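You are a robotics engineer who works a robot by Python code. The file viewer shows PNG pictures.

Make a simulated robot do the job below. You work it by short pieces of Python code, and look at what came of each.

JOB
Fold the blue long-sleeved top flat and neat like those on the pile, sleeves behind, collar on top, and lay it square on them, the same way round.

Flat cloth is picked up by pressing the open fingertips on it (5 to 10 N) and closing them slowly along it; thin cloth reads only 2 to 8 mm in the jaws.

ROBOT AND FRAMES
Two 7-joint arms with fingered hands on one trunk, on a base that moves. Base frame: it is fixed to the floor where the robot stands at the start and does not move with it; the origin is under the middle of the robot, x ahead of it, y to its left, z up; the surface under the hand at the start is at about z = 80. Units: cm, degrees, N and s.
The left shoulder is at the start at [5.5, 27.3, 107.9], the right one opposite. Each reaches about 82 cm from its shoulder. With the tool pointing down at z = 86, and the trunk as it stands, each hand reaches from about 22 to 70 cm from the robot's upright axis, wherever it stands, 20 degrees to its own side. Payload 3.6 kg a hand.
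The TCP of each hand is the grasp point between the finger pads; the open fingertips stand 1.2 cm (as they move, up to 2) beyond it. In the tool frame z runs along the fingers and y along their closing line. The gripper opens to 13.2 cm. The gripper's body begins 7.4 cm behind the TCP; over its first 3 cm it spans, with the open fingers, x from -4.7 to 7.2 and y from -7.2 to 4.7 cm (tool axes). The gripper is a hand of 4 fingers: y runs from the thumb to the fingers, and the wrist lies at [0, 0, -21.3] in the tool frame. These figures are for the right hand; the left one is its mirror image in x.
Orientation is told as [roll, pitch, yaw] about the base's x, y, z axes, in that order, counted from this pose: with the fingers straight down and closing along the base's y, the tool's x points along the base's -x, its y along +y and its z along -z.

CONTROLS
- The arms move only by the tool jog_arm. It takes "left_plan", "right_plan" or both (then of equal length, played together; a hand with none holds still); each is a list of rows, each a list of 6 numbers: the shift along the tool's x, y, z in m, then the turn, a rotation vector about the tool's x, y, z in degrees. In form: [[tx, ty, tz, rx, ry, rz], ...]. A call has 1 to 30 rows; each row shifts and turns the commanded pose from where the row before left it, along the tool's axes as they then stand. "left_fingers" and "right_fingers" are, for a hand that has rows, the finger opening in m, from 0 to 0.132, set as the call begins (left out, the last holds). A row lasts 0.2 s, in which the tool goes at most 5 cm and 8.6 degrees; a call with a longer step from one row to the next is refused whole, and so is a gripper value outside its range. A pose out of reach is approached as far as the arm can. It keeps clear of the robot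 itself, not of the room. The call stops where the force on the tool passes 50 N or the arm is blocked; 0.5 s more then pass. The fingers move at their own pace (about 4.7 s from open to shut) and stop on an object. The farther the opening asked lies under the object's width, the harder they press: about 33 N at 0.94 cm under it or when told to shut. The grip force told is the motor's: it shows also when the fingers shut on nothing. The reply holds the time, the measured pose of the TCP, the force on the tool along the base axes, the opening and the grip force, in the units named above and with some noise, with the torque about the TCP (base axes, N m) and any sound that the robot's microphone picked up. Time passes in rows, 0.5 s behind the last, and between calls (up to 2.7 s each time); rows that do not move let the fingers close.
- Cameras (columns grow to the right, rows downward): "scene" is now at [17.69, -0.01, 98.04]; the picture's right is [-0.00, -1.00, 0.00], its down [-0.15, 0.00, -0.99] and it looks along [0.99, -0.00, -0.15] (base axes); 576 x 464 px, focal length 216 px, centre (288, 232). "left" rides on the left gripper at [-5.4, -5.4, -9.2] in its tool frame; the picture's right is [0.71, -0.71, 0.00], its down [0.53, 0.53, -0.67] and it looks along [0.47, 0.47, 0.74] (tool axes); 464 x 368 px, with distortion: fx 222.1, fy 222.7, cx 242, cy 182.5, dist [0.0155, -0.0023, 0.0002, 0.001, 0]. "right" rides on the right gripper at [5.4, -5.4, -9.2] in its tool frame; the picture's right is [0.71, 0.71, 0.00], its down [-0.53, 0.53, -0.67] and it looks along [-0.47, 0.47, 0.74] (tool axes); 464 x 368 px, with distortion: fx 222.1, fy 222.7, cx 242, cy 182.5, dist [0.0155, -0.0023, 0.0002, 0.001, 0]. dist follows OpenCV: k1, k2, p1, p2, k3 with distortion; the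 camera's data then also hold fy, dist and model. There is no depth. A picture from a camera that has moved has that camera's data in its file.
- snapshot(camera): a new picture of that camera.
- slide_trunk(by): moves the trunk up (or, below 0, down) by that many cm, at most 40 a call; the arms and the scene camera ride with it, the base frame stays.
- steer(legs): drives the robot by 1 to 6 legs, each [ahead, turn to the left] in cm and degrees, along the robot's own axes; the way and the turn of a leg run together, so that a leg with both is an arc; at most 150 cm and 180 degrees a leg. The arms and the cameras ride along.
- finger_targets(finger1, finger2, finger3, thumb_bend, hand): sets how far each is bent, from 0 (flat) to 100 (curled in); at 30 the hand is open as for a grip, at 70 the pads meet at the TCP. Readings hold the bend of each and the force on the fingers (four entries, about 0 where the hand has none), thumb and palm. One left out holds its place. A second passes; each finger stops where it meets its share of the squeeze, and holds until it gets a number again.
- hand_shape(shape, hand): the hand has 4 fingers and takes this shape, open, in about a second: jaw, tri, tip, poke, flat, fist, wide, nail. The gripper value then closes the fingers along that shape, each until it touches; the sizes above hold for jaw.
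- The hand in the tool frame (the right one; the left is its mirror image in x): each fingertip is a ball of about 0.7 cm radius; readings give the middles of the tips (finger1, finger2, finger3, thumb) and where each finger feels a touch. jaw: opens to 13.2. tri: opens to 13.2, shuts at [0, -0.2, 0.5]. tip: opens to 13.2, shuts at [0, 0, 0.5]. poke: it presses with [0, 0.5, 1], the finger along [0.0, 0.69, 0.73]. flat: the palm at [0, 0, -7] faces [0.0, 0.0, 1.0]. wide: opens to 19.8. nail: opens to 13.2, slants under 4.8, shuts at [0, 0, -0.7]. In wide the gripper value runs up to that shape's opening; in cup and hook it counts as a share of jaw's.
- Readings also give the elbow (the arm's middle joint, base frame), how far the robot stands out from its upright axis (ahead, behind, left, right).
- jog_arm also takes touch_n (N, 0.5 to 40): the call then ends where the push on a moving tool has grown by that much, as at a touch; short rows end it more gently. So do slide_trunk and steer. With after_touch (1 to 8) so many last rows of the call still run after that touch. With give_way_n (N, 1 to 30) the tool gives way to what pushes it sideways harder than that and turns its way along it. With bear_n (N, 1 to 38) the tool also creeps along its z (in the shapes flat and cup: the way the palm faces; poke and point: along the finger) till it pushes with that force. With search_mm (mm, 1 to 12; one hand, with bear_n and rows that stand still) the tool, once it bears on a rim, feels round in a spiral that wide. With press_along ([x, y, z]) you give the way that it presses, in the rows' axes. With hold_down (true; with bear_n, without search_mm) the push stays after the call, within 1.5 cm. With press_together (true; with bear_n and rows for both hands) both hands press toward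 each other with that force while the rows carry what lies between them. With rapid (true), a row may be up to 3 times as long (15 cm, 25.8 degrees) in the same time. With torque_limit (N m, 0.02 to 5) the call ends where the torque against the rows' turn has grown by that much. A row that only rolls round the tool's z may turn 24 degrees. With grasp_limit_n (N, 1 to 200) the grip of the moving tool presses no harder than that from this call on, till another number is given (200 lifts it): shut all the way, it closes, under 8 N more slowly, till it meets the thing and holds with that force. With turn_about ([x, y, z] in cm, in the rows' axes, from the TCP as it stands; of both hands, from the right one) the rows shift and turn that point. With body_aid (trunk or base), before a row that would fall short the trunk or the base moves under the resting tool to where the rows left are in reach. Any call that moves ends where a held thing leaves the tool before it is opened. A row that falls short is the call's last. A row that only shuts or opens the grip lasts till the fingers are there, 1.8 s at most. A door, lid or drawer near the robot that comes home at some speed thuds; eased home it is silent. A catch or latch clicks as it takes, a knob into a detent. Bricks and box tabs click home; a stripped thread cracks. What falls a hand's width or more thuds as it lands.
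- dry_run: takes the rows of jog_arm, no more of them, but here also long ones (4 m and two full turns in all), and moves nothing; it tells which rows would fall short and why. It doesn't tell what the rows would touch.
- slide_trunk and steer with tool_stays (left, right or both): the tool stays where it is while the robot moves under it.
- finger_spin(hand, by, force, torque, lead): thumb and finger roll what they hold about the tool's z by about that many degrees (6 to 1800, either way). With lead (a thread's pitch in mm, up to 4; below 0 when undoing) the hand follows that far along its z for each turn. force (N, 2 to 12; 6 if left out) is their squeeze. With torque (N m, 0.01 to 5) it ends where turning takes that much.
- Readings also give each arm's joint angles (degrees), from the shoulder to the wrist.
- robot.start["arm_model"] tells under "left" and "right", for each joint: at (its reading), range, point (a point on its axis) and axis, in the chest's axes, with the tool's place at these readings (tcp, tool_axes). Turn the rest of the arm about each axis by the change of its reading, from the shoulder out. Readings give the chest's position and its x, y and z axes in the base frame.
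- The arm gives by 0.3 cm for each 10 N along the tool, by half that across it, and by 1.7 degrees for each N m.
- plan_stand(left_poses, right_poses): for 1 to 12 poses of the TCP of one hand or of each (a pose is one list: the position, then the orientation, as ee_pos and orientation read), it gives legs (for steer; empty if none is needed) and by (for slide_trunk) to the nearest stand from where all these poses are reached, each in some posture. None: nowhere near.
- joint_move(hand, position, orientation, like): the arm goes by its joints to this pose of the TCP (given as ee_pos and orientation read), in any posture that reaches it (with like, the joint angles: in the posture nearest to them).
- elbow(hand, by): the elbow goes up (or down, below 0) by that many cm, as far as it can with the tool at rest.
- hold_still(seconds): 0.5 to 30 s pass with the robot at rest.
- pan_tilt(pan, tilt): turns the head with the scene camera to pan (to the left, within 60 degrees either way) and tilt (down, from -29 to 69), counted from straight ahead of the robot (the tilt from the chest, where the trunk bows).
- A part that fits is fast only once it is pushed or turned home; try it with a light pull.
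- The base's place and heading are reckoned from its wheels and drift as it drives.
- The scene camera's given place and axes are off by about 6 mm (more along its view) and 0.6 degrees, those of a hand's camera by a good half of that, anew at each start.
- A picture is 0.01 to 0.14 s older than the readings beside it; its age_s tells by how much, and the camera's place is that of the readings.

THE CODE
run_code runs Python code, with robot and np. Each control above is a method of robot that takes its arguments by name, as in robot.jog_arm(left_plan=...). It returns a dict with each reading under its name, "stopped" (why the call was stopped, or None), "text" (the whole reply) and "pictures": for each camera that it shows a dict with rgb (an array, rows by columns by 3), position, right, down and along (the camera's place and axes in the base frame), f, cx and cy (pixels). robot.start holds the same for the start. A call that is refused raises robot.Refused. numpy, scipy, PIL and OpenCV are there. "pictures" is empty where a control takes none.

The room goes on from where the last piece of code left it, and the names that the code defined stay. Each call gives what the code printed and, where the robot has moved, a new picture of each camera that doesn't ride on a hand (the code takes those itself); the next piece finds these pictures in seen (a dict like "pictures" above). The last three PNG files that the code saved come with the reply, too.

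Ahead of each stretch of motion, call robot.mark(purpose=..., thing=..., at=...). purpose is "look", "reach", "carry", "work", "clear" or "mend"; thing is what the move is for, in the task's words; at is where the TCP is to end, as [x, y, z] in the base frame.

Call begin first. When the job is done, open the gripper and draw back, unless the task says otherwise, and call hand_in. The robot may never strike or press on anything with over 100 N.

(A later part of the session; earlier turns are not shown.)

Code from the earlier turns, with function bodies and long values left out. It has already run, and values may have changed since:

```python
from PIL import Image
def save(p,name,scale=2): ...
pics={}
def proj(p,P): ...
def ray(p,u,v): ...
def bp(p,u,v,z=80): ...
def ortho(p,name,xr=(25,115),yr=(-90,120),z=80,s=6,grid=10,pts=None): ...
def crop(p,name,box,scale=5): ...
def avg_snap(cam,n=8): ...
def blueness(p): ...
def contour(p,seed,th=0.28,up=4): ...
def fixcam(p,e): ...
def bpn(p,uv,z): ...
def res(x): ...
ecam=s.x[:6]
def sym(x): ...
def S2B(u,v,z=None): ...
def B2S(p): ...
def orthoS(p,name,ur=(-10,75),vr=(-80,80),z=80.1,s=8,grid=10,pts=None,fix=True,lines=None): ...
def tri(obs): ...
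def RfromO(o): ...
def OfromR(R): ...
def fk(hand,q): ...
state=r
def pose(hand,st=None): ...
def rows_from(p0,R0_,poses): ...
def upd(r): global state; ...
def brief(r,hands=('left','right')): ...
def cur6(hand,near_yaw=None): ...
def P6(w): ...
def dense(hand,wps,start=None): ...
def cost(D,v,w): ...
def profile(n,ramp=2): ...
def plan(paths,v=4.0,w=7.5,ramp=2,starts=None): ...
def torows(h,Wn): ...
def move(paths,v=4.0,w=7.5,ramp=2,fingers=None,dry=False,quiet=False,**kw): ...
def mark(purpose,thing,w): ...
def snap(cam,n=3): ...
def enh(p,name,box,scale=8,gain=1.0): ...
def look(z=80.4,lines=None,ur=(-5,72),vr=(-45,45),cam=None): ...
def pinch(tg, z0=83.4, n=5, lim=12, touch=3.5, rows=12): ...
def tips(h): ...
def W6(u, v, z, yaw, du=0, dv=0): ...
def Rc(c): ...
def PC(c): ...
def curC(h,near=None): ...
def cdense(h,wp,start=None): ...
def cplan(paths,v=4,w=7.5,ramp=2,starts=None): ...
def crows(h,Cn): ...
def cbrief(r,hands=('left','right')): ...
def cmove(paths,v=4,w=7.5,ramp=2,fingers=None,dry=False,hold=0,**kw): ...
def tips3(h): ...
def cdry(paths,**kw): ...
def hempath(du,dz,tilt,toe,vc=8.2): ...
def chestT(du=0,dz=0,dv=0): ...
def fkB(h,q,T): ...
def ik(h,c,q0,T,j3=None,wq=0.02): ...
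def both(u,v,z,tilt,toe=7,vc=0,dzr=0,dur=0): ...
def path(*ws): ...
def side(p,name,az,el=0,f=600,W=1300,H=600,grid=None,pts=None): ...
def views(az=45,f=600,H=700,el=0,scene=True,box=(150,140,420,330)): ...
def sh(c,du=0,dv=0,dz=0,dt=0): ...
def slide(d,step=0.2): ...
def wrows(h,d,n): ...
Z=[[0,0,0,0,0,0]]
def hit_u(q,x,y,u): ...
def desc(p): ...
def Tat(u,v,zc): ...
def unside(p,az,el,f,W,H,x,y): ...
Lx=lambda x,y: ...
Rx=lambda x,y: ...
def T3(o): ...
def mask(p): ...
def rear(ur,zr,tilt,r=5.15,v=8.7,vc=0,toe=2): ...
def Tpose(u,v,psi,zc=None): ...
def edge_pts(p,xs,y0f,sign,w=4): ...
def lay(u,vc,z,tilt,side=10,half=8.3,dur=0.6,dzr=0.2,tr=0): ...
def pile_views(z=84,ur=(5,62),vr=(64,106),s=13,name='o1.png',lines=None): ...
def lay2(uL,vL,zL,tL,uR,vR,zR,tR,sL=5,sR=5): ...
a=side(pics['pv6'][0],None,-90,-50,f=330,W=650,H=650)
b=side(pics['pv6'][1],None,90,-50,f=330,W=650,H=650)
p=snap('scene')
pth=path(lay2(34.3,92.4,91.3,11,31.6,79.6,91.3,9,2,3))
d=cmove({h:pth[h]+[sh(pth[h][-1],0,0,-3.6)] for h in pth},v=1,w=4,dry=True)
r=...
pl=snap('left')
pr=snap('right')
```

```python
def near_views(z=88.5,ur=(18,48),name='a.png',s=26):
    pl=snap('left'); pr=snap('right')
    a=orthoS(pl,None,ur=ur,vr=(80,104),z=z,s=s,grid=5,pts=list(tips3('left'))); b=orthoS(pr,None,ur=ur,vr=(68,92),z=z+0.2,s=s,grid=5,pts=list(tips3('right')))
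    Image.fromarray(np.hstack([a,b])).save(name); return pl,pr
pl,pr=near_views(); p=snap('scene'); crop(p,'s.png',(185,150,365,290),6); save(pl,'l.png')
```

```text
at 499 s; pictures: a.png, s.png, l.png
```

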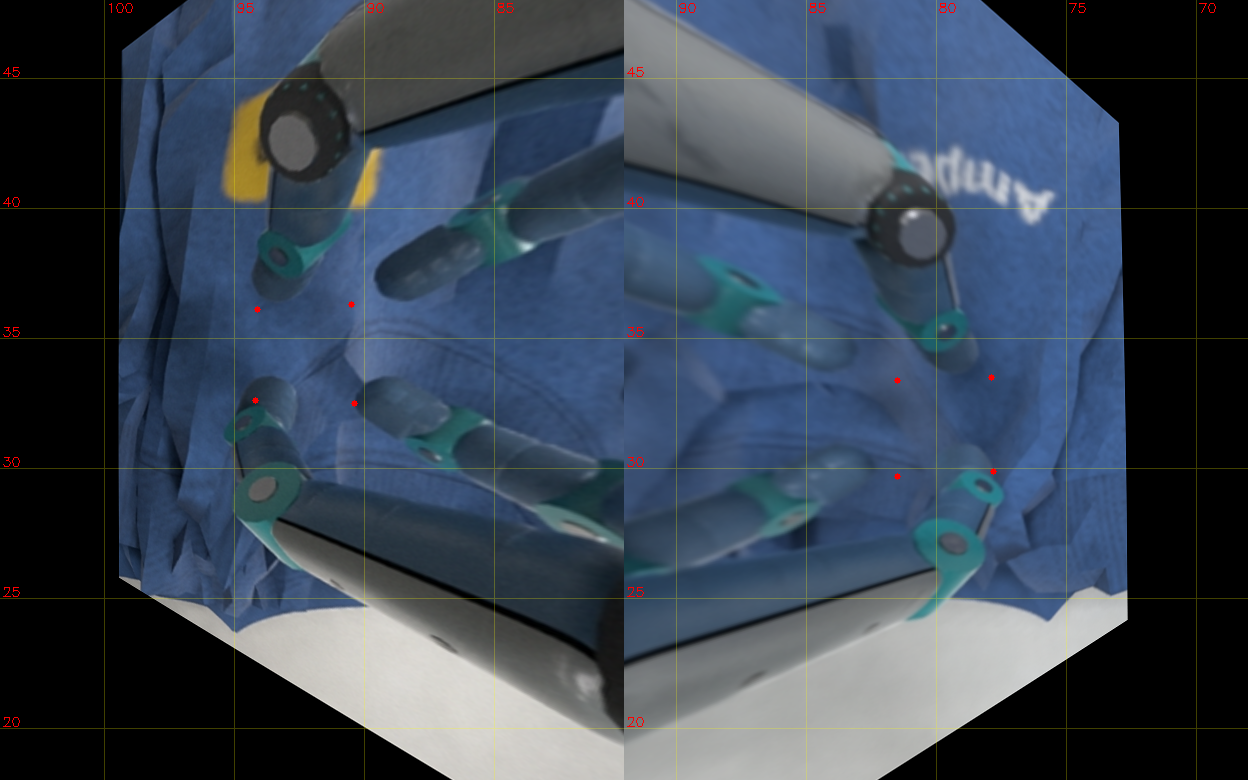

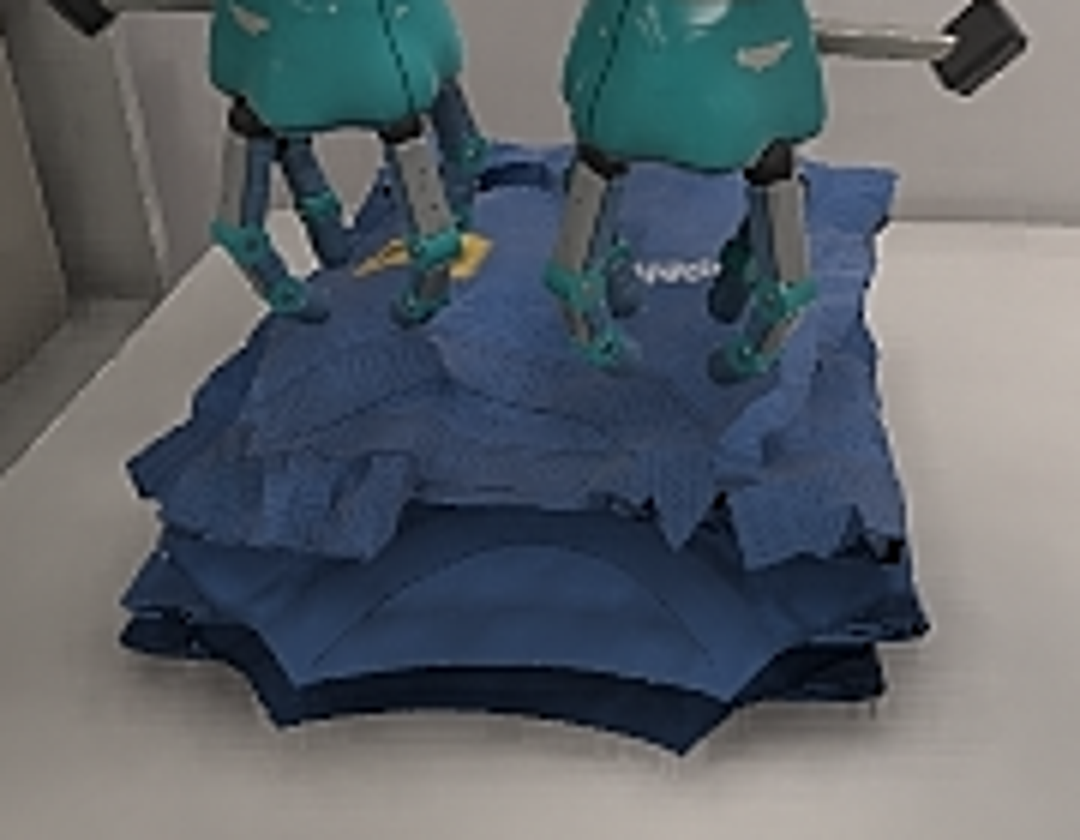

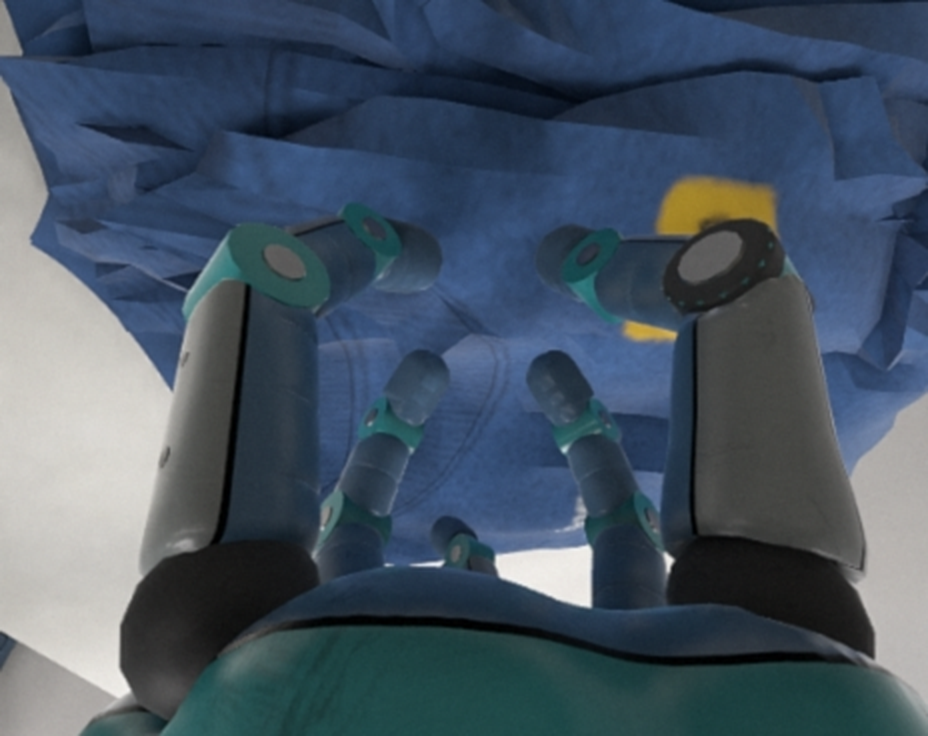

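```python
r=cmove(path(lay2(33.7,92.9,89.0,9.5,31.4,79.4,89.3,8.5,2,3)),v=0.6,w=3,ramp=1)
r=upd(robot.jog_arm(left_plan=Z*5,right_plan=Z*5,bear_n=4)); cbrief(r)
r=upd(robot.jog_arm(left_plan=Z*9,right_plan=Z*9,left_fingers=0.0,right_fingers=0.0,bear_n=4,grasp_limit_n=10)); cbrief(r)
L=curC('left',135); R_=curC('right',45)
r=cmove({'left':[sh(L,-0.8,0,2.6,-2)],'right':[sh(R_,-0.5,0,2.6,-1)]},v=0.7,ramp=1)
pl,pr=snap('left'),snap('right'); save(pl,'l.png'); save(pr,'r.png'); p=snap('scene'); crop(p,'s.png',(185,150,365,290),6)
```

```text
t 500.6 stopped: None axis [-29.   76.8] hd 5.1 chest z 120.76
  left [33.7, 92.9, 89.0, 9.5, 0.0, 2.0, 135.0] F [-0.2, 0.6, -0.1] w 3.8 gf 0.0 ff [0.0, 0.0, 0.0, 0.0, 0.0, 0.0] elb [  2. 101.] 113.4 q [73.4, 3.1, -29.6, 24.4, 34.5, -79.9, -113.7]
  right [31.4, 79.4, 89.3, 8.2, 0.0, 2.7, 45.2] F [0.1, -0.2, 0.6] w 3.77 gf 0.0 ff [0.1, 0.1, 0.0, 0.1, 0.0, 0.0] elb [ 5. 61.] 112.69 q [73.5, -1.9, -34.6, 29.3, 38.9, -81.8, -94.9]
t 502.0 stopped: None axis [-29.   76.8] hd 5.1 chest z 120.75
  left [33.8, 93.0, 88.4, 9.4, 0.0, 2.0, 135.0] F [-0.3, 0.2, 1.3] w 3.8 gf 0.2 ff [0.1, 0.0, 0.0, 0.0, 0.0, 0.0] elb [  3. 100.] 113.88 q [74.6, 2.1, -29.4, 20.4, 34.7, -77.7, -114.9]
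  right [31.5, 79.4, 88.8, 8.2, 0.0, 2.7, 45.3] F [-0.3, -0.1, 1.1] w 3.77 gf 0.1 ff [0.0, 0.0, 0.0, 0.0, 0.0, 0.0] elb [ 5. 62.] 112.9 q [74.0, -2.6, -34.5, 27.1, 38.9, -80.5, -95.7]
t 508.9 stopped: None axis [-29.   76.8] hd 5.1 chest z 120.76
  left [33.8, 92.9, 88.2, 9.5, 0.0, 2.0, 135.0] F [-1.4, 1.0, 3.1] w 0.0 gf 10.1 ff [0.0, 0.1, 0.0, 0.1, 0.0, 0.0] elb [ 3. 99.] 114.39 q [75.8, 1.3, -29.1, 17.3, 34.9, -76.1, -115.9]
  right [31.5, 79.5, 88.2, 8.3, 0.0, 2.7, 44.9] F [-0.7, -0.5, 3.8] w 0.0 gf 10.1 ff [0.1, 0.0, 0.0, 0.1, 0.0, 0.0] elb [ 5. 62.] 113.31 q [75.0, -3.8, -34.3, 23.1, 39.0, -78.2, -96.5]
t 510.5 stopped: None axis [-29.   76.8] hd 5.1 chest z 120.76
  left [33.1, 93.0, 90.7, 7.5, 0.0, 1.8, 135.0] F [-0.3, 0.5, -0.5] w 0.0 gf 7.2 ff [0.1, 0.1, 0.0, 0.0, 0.1, 0.1] elb [  3. 101.] 113.39 q [73.2, 4.5, -28.9, 28.8, 35.1, -85.2, -112.9]
  right [31.2, 79.4, 90.5, 7.2, 0.0, 2.6, 44.9] F [-0.5, -0.2, 0.4] w 0.0 gf 9.8 ff [0.0, 0.0, 0.0, 0.0, 0.0, 0.0] elb [ 5. 61.] 113.19 q [74.3, -1.6, -33.8, 30.3, 39.3, -84.3, -94.4]
at 511 s; pictures: scene, l.png, r.png, s.png
```

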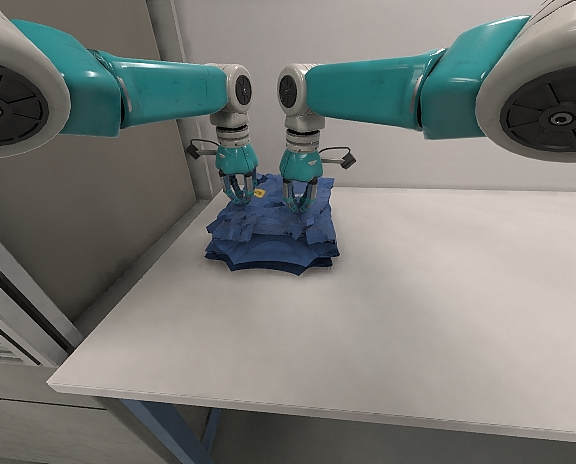

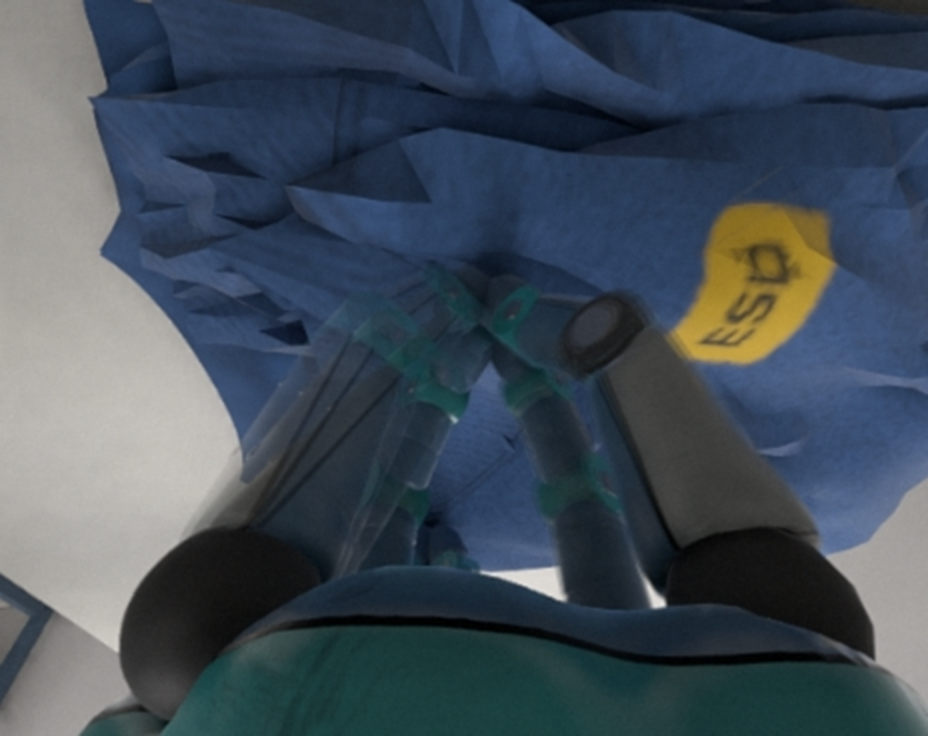

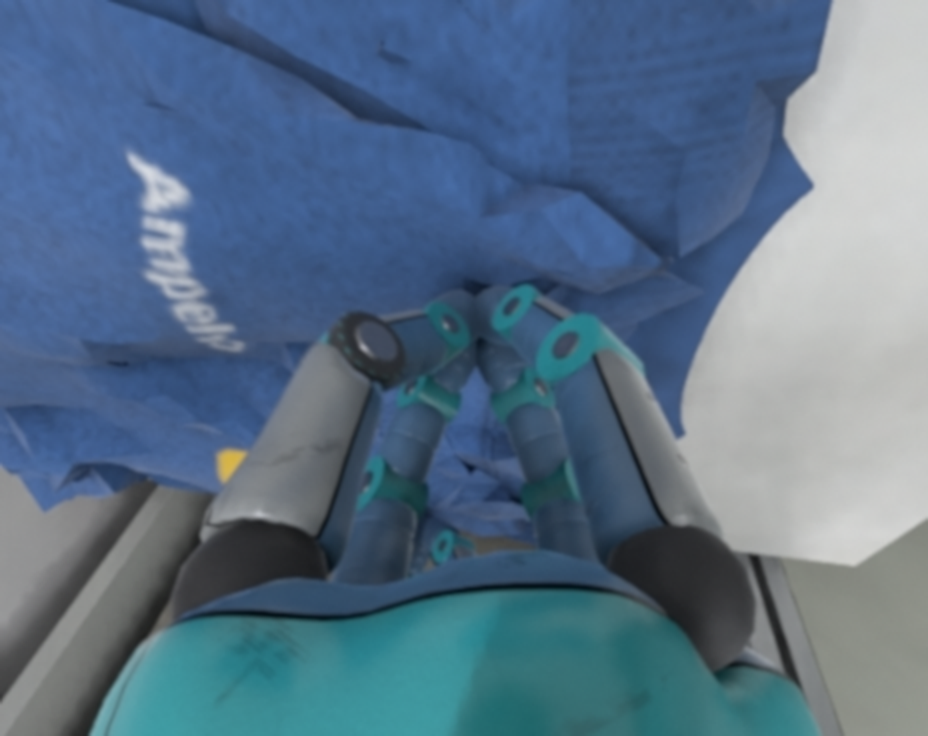

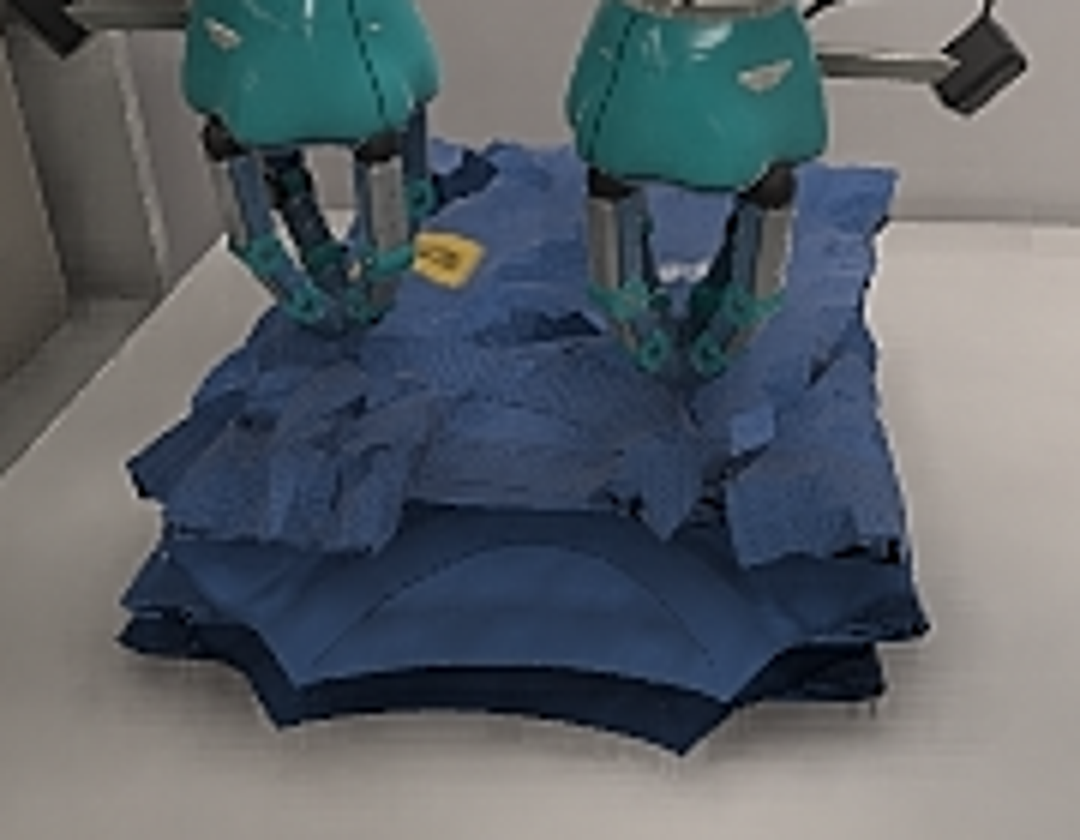

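```python
import inspect
cbrief(state)
print(tips3('left'),tips3('right'))
ps=snap('scene'); crop(ps,'s.png',(185,150,365,290),6)
pl=snap('left'); pr=snap('right')
Image.fromarray(np.hstack([pl['rgb'],pr['rgb']])).resize((1856,736),Image.BICUBIC).save('h.png')
pile_views(z=88,name='o1.png');
```

```text
t 510.5 stopped: None axis [-29.   76.8] hd 5.1 chest z 120.76
  left [33.1, 93.0, 90.7, 7.5, 0.0, 1.8, 135.0] F [-0.3, 0.5, -0.5] w 0.0 gf 7.2 ff [0.1, 0.1, 0.0, 0.0, 0.1, 0.1] elb [  3. 101.] 113.39 q [73.2, 4.5, -28.9, 28.8, 35.1, -85.2, -112.9]
  right [31.2, 79.4, 90.5, 7.2, 0.0, 2.6, 44.9] F [-0.5, -0.2, 0.4] w 0.0 gf 9.8 ff [0.0, 0.0, 0.0, 0.0, 0.0, 0.0] elb [ 5. 61.] 113.19 q [74.3, -1.6, -33.8, 30.3, 39.3, -84.3, -94.4]
[[32.9 93.4 89.5]
 [32.6 92.7 90.2]
 [33.6 92.6 89.9]
 [33.6 93.4 90.1]] [[30.8 79.1 89.5]
 [30.9 79.8 89.5]
 [31.7 79.8 89.5]
 [31.7 79.  89.8]]
at 511 s; pictures: s.png, h.png, o1.png
```

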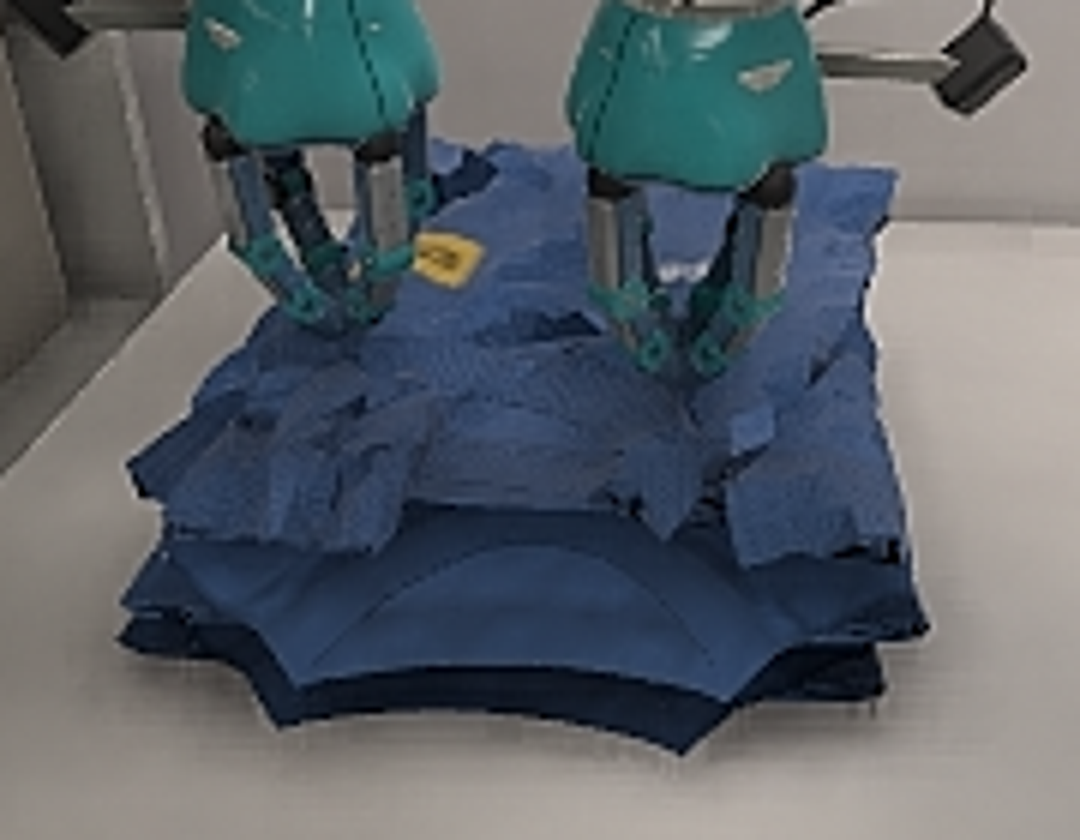

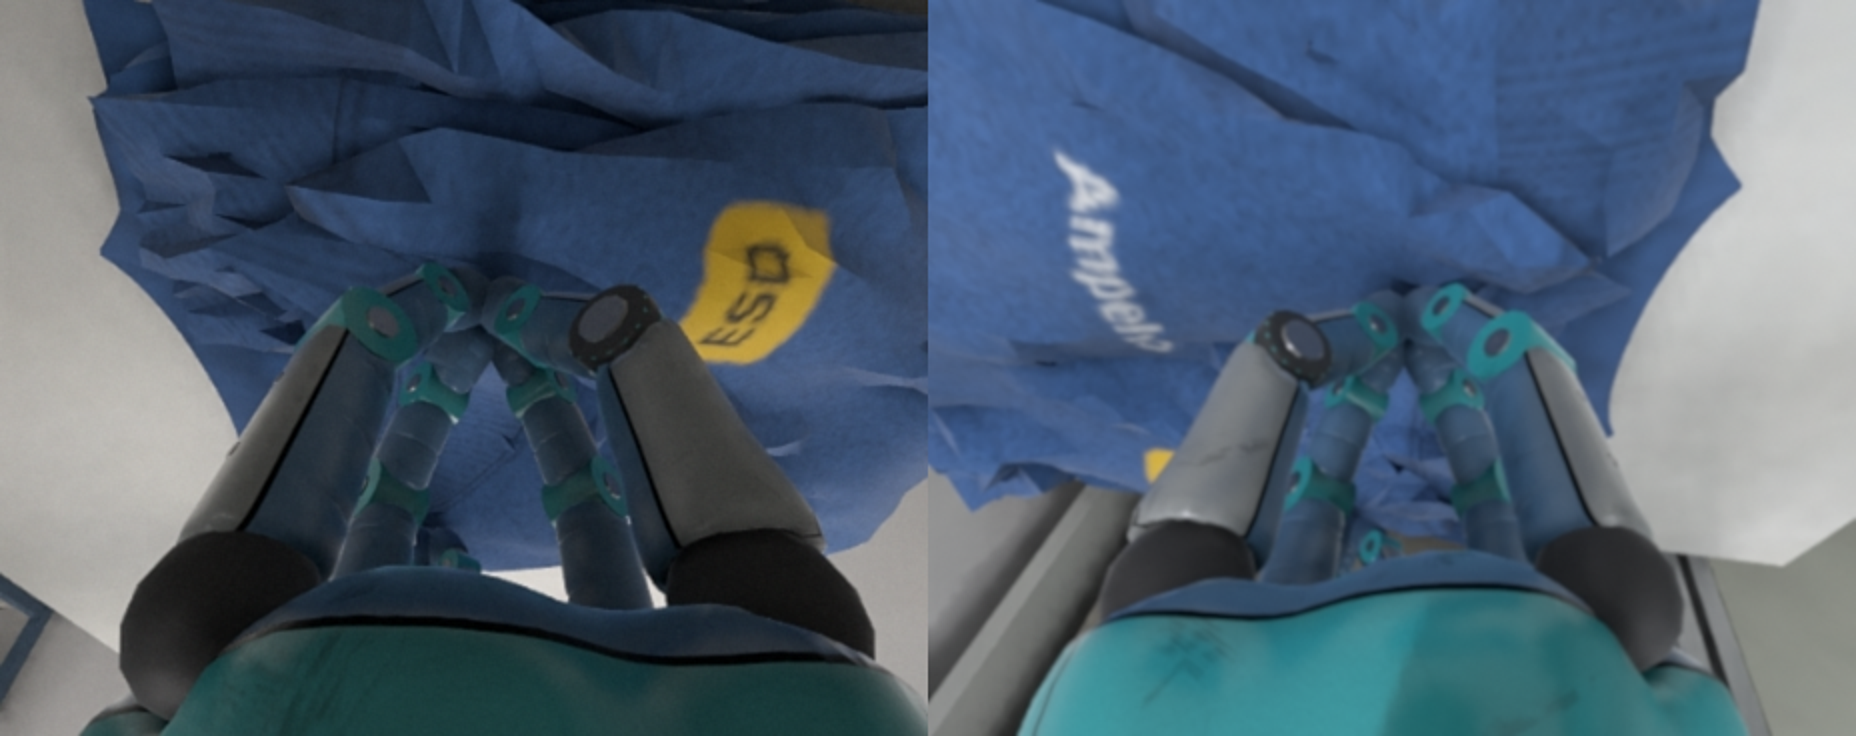

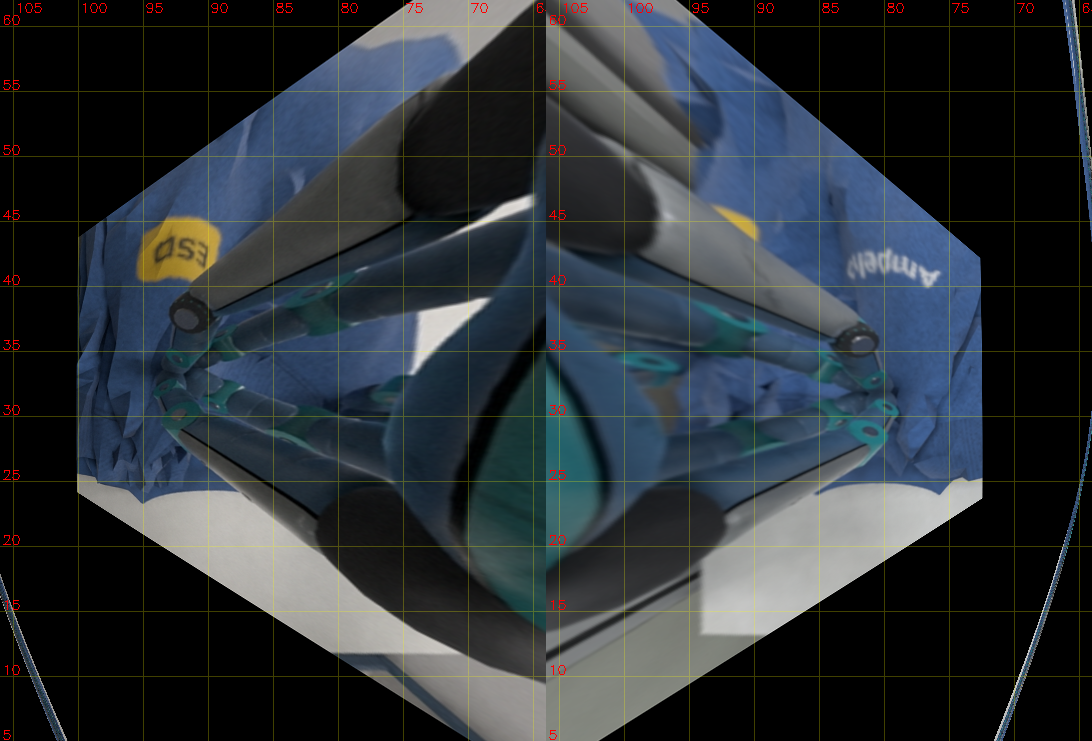

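```python
import types
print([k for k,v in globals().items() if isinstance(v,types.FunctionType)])
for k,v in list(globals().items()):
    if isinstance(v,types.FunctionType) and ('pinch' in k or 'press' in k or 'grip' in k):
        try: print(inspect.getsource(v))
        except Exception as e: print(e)
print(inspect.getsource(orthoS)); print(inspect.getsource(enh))
ps=snap('scene',8); print(ps['position'],B2S(np.array(ps['position'])))
a=orthoS(fixcam(ps,ecam),None,ur=(12,62),vr=(64,106),z=88.5,s=22,grid=5); Image.fromarray(a).save('so.png')
```

```text
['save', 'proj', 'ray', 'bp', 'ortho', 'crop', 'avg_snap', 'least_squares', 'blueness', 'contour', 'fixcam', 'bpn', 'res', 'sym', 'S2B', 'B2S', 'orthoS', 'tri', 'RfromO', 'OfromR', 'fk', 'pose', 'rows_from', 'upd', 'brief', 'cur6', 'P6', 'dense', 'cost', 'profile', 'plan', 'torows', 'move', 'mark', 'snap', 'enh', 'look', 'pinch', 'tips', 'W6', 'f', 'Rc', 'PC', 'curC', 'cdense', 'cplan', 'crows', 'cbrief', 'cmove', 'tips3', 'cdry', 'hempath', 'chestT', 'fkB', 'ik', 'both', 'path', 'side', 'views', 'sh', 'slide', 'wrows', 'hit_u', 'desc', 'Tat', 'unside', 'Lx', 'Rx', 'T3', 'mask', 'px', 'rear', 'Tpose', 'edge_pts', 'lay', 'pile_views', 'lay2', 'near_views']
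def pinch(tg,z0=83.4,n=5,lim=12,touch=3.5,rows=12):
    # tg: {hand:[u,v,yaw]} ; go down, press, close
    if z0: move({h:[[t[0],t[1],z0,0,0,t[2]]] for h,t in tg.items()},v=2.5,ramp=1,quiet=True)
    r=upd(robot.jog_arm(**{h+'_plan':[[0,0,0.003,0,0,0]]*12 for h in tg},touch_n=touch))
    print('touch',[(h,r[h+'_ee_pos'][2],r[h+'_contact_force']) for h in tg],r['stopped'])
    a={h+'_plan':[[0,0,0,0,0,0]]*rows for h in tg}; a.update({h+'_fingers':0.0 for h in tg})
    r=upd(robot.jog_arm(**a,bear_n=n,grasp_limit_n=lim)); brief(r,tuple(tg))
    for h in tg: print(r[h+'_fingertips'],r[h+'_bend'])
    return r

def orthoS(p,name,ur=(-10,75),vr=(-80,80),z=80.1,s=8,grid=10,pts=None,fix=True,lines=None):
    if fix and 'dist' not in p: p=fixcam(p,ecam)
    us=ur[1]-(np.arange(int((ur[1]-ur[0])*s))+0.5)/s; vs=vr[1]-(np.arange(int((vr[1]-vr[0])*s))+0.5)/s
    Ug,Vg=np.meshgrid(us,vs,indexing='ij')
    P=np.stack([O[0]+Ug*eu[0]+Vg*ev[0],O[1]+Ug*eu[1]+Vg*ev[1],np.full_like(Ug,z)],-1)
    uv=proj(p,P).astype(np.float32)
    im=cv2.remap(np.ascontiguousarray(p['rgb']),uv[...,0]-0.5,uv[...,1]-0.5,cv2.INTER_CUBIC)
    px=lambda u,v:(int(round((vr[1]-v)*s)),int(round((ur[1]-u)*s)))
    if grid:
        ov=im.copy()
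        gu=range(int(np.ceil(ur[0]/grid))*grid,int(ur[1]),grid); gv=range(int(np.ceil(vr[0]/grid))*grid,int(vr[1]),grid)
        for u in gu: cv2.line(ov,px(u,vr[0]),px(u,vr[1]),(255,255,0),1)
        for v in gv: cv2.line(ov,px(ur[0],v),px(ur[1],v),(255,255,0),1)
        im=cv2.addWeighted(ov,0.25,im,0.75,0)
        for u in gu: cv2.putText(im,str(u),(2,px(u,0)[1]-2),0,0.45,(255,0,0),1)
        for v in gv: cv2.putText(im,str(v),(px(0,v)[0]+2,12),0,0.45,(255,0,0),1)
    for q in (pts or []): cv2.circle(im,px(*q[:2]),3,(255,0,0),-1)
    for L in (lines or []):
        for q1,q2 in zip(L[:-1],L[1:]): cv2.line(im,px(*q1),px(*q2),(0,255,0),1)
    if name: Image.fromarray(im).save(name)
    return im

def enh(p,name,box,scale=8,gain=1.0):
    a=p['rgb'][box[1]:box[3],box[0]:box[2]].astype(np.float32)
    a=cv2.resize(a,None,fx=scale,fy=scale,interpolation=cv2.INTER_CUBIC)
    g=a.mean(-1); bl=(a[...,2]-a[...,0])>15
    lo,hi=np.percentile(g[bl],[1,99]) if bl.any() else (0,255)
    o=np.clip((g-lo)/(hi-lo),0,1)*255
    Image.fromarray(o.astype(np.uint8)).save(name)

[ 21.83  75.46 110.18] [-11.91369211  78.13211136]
at 511 s; pictures: so.png
```

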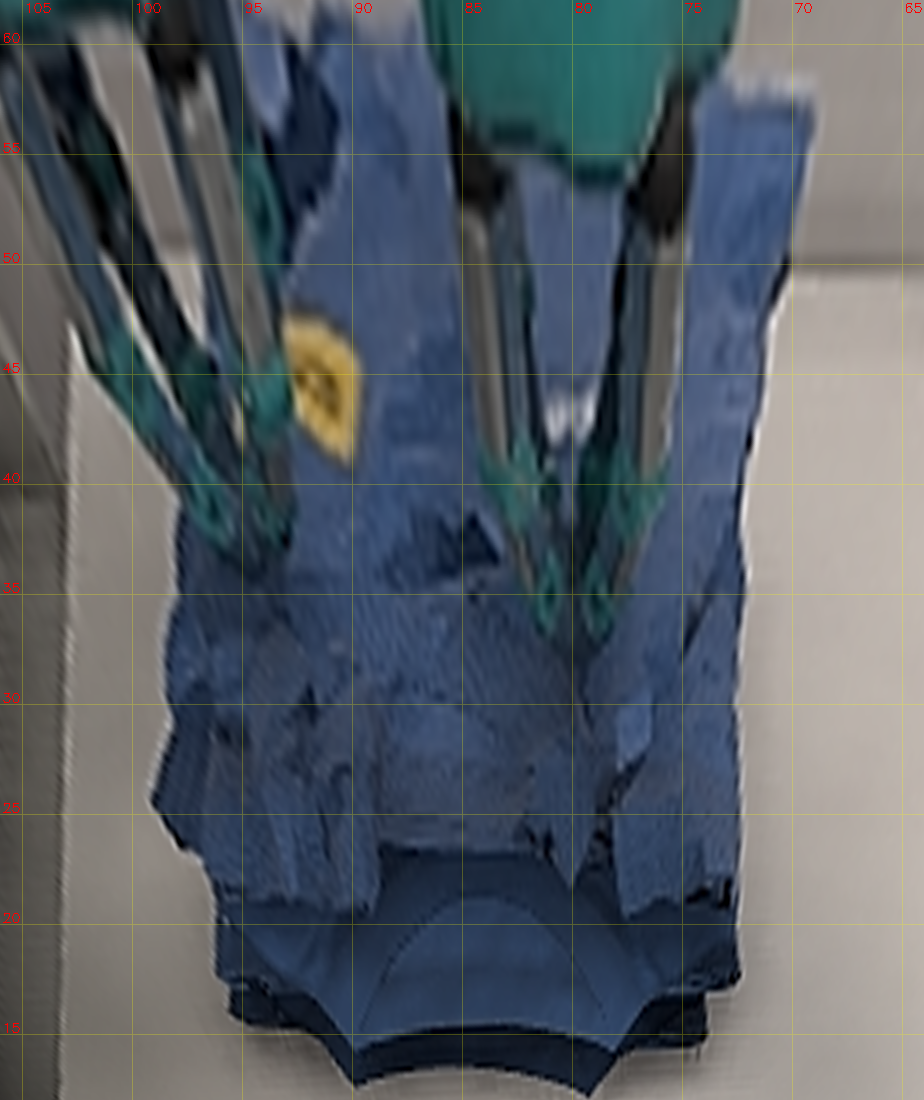

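```python
print(state['trunk travel left (down, up)'])
w=lay2(33.0,92.8,92.5,7.5,31.5,80.0,92.3,7.5,2,2.5)
d=cmove(path(w),v=2,dry=True)
if 'every row is in reach' in d['text']:
    mark('mend','blue top: shoulders beside the collar',w['left'])
    r=cmove(path(w),v=1.0,ramp=1,fingers={'left':5.5,'right':5.5},hold=7)
    pl,pr=near_views(z=88.5,name='a.png')
    Image.fromarray(np.hstack([pl['rgb'],pr['rgb']])).resize((1856,736),Image.BICUBIC).save('h.png')
    ps=snap('scene',6); crop(ps,'s.png',(185,150,365,290),6)
    print(tips3('left'),tips3('right'))
```

```text
[-48.5, 19.1]
3 rows: every row is in reach
left fingertips at the last pose, as now bent (base frame): [[65.2, 93.6, 91.7], [65.3, 92.6, 92.0], [66.4, 92.6, 91.9], [66.1, 93.5, 92.0]]
right fingertips at the last pose, as now bent (base frame): [[64.6, 79.7, 91.6], [64.5, 80.7, 91.6], [65.5, 80.8, 91.7], [65.5, 79.9, 91.8]]
t 513.6 stopped: None axis [-29.   76.8] hd 5.1 chest z 120.76
  left [33.0, 92.7, 92.4, 7.5, 0.0, 1.8, 135.0] F [-0.1, 0.5, -0.7] w 5.6 gf 0.1 ff [0.1, 0.0, 0.0, 0.1, 0.1, 0.0] elb [  3. 102.] 113.7 q [73.6, 5.3, -28.6, 32.0, 35.2, -88.3, -111.8]
  right [31.5, 80.0, 92.4, 7.6, 0.0, 2.6, 44.9] F [-0.3, -0.2, 0.4] w 5.47 gf 0.1 ff [0.0, 0.0, 0.0, 0.0, 0.1, 0.1] elb [ 5. 62.] 114.42 q [76.6, -1.9, -33.2, 29.4, 39.7, -85.3, -94.3]
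[[30.6 95.2 91.7]
 [30.7 90.3 91.6]
 [35.5 90.3 92.1]
 [35.4 95.1 92.4]] [[29.1 77.7 91.5]
 [29.1 82.6 91.6]
 [33.9 82.5 92.2]
 [34.  77.6 92. ]]
at 514 s; pictures: scene, a.png, h.png, s.png
```

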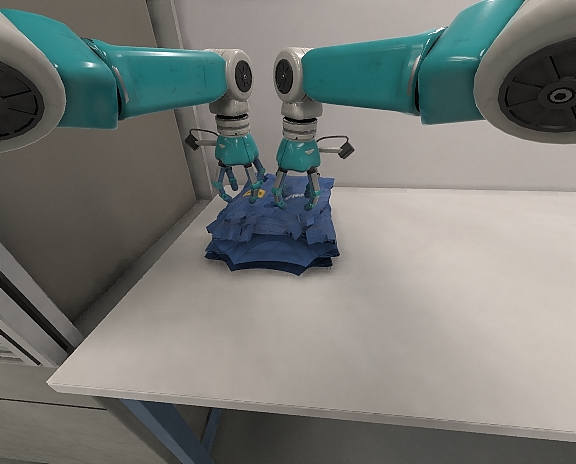

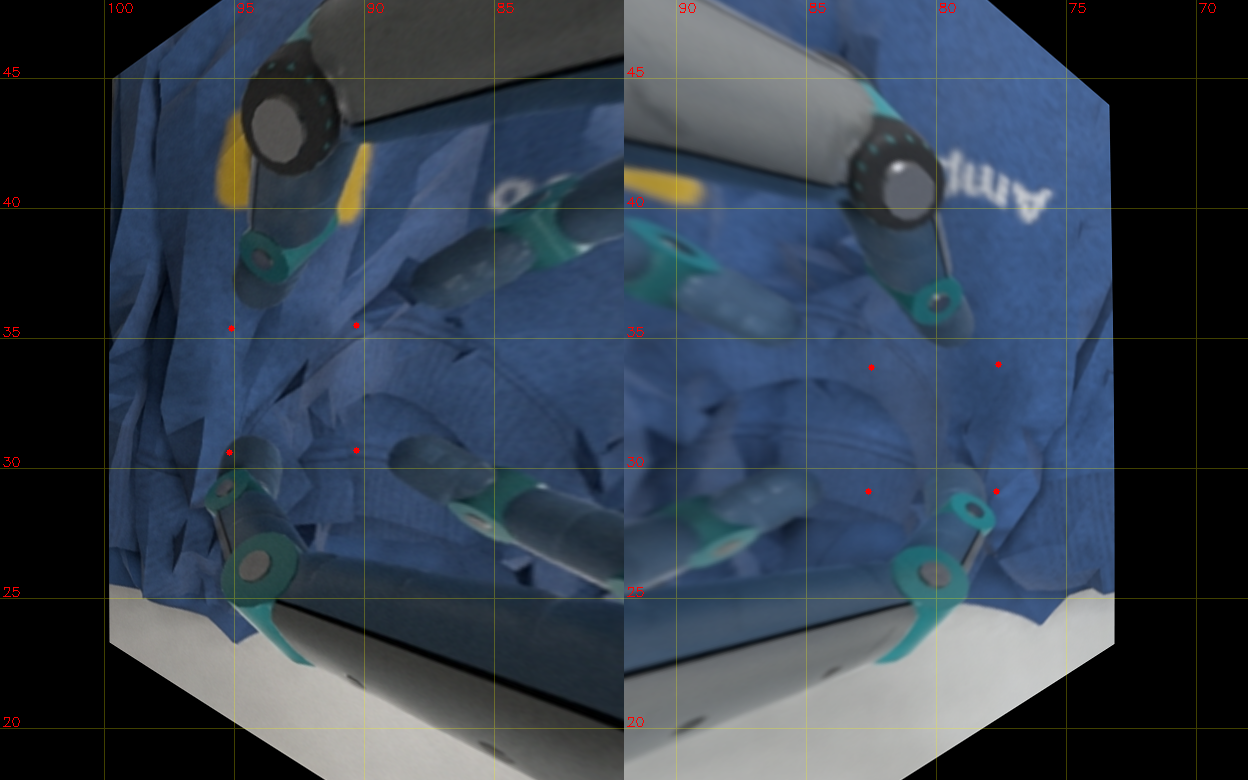

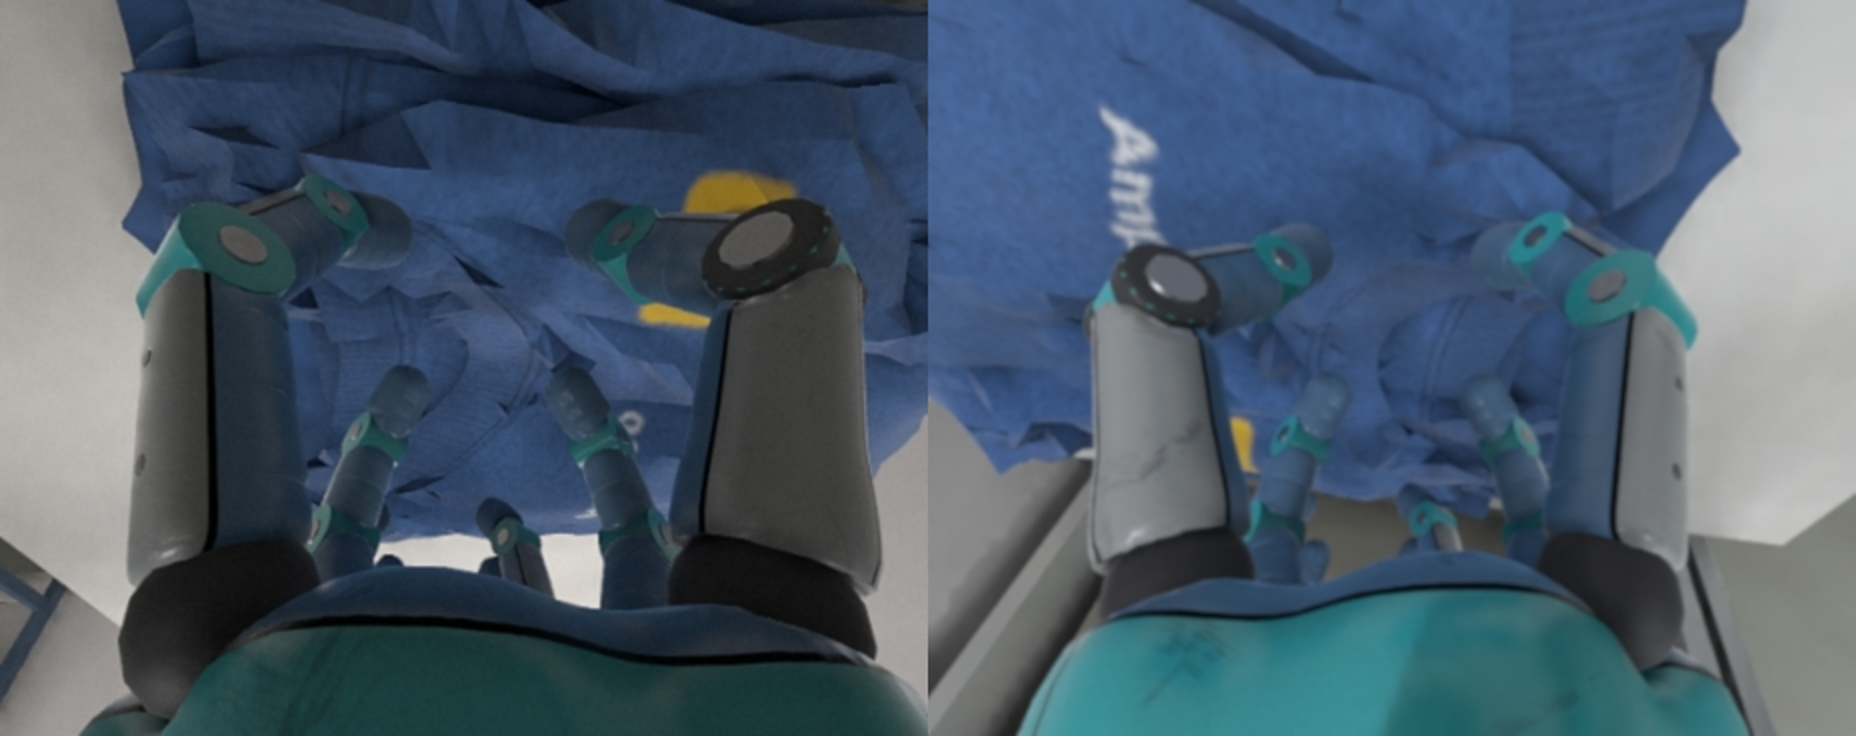

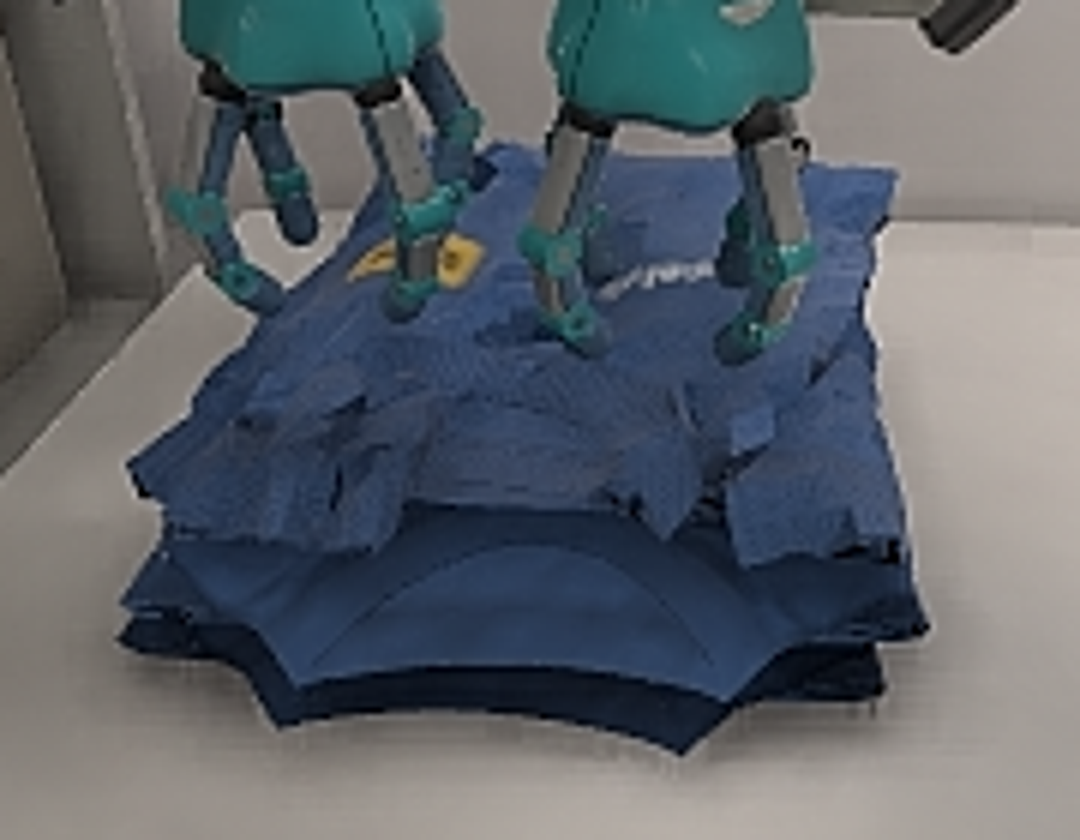

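```python
d=robot.dry_run(left_plan=wrows('left',[0,0,-6.5],6),right_plan=wrows('right',[0,0,-6.5],6)); print(d['text'])
if 'every row is in reach' in d['text']:
    mark('mend','blue top: pinch both shoulders beside the collar',[33,92.8,87.5])
    r=upd(robot.jog_arm(left_plan=wrows('left',[0,0,-6],12),right_plan=wrows('right',[0,0,-6],12),touch_n=3.0)); cbrief(r)
    r=upd(robot.jog_arm(left_plan=Z*6,right_plan=Z*6,bear_n=6.5)); cbrief(r)
    print(tips3('left'),tips3('right'))
    pl,pr=near_views(z=88,name='a.png')
    Image.fromarray(np.hstack([pl['rgb'],pr['rgb']])).resize((1856,736),Image.BICUBIC).save('h.png')
    ps=snap('scene',6); crop(ps,'s.png',(185,150,365,290),6)
```

```text
left hand would fall short: row 6 (row 6: the arm is stretched; short by 0.8 cm and 0.0 degrees; the last pose is in reach with the trunk moved by -5.0 cm; with body_aid the robot looks for a place from which the rows are in reach)
right hand would fall short: row 5, 6 (row 5: the arm would meet the robot's body; short by 0.3 cm and 0.0 degrees; the last pose is in reach with the trunk moved by -5.0 cm; with body_aid the robot looks for a place from which the rows are in reach)
left fingertips at the last pose, as now bent (base frame): [[63.1, 95.4, 85.3], [63.5, 90.6, 85.1], [68.4, 90.8, 85.8], [67.9, 95.7, 85.9]]
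right fingertips at the last pose, as now bent (base frame): [[62.8, 77.7, 84.9], [62.4, 82.5, 85.0], [67.2, 82.8, 85.7], [67.6, 77.9, 85.6]]
at 514 s; pictures: scene
```

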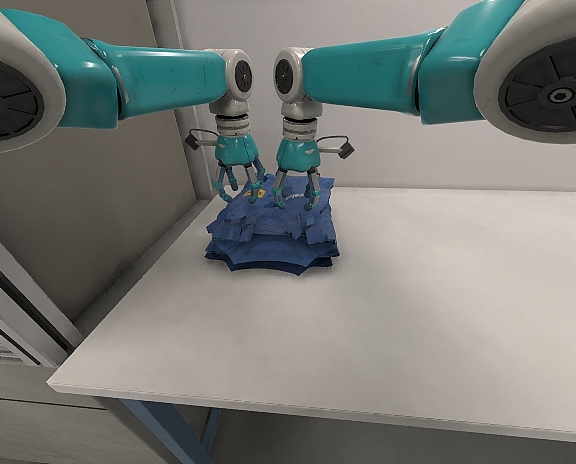

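```python
mark('mend','blue top: pinch both shoulders beside the collar',[33,92.8,87.5])
r=upd(robot.slide_trunk(by=-3.8,touch_n=4.0)); cbrief(r)
d=robot.dry_run(left_plan=wrows('left',[0,0,-2.7],3),right_plan=wrows('right',[0,0,-2.7],3)); print(d['text'])
r=upd(robot.jog_arm(left_plan=Z*10,right_plan=Z*10,bear_n=6.5)); cbrief(r)
print(tips3('left'),tips3('right'))
pl,pr=near_views(z=88,name='a.png')
Image.fromarray(np.hstack([pl['rgb'],pr['rgb']])).resize((1856,736),Image.BICUBIC).save('h.png')
ps=snap('scene',6); crop(ps,'s.png',(185,135,365,275),6)
```

```text
t 516.6 stopped: None axis [-29.   76.8] hd 5.1 chest z 117.02
  left [33.0, 92.7, 88.8, 7.5, 0.0, 1.8, 135.0] F [0.0, 0.4, -0.3] w 5.6 gf 0.1 ff [0.1, 0.0, 0.0, 0.1, 0.1, 0.1] elb [  3. 102.] 109.29 q [72.8, 4.7, -24.8, 33.8, 31.1, -89.9, -112.3]
  right [31.5, 80.0, 88.6, 7.6, 0.0, 2.6, 44.9] F [0.0, 0.0, 1.4] w 5.42 gf 0.1 ff [0.0, 0.1, 0.0, 0.0, 0.0, 0.0] elb [ 5. 62.] 109.81 q [75.4, -3.1, -26.4, 31.2, 32.4, -87.4, -95.4]
every row is in reach
left fingertips at the last pose, as now bent (base frame): [[63.1, 95.4, 85.3], [63.5, 90.5, 85.1], [68.4, 90.8, 85.7], [68.0, 95.7, 85.9]]
right fingertips at the last pose, as now bent (base frame): [[62.8, 77.7, 84.9], [62.4, 82.6, 85.0], [67.2, 82.8, 85.7], [67.6, 78.0, 85.6]]
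t 519.2 stopped: None axis [-29.   76.8] hd 5.1 chest z 117.03
  left [33.1, 92.8, 87.6, 7.6, 0.0, 2.0, 135.1] F [-1.8, 0.6, 5.0] w 5.47 gf 0.1 ff [0.0, 0.0, 0.1, 0.1, 0.1, 0.0] elb [  3. 101.] 109.6 q [73.5, 3.8, -24.9, 29.6, 31.0, -86.9, -113.3]
  right [31.5, 80.0, 88.2, 7.6, 0.0, 2.3, 45.0] F [-0.1, -0.4, 6.2] w 5.45 gf 0.1 ff [0.0, 0.1, 0.0, 0.0, 0.1, 0.0] elb [ 5. 62.] 110.09 q [76.0, -3.6, -26.4, 28.8, 32.3, -86.0, -96.0]
[[30.8 95.2 87. ]
 [30.9 90.4 86.8]
 [35.5 90.4 87.4]
 [35.6 95.2 87.6]] [[29.2 77.6 87.4]
 [29.1 82.5 87.5]
 [33.9 82.4 88. ]
 [33.8 77.6 87.9]]
at 519 s; pictures: scene, a.png, h.png, s.png
```

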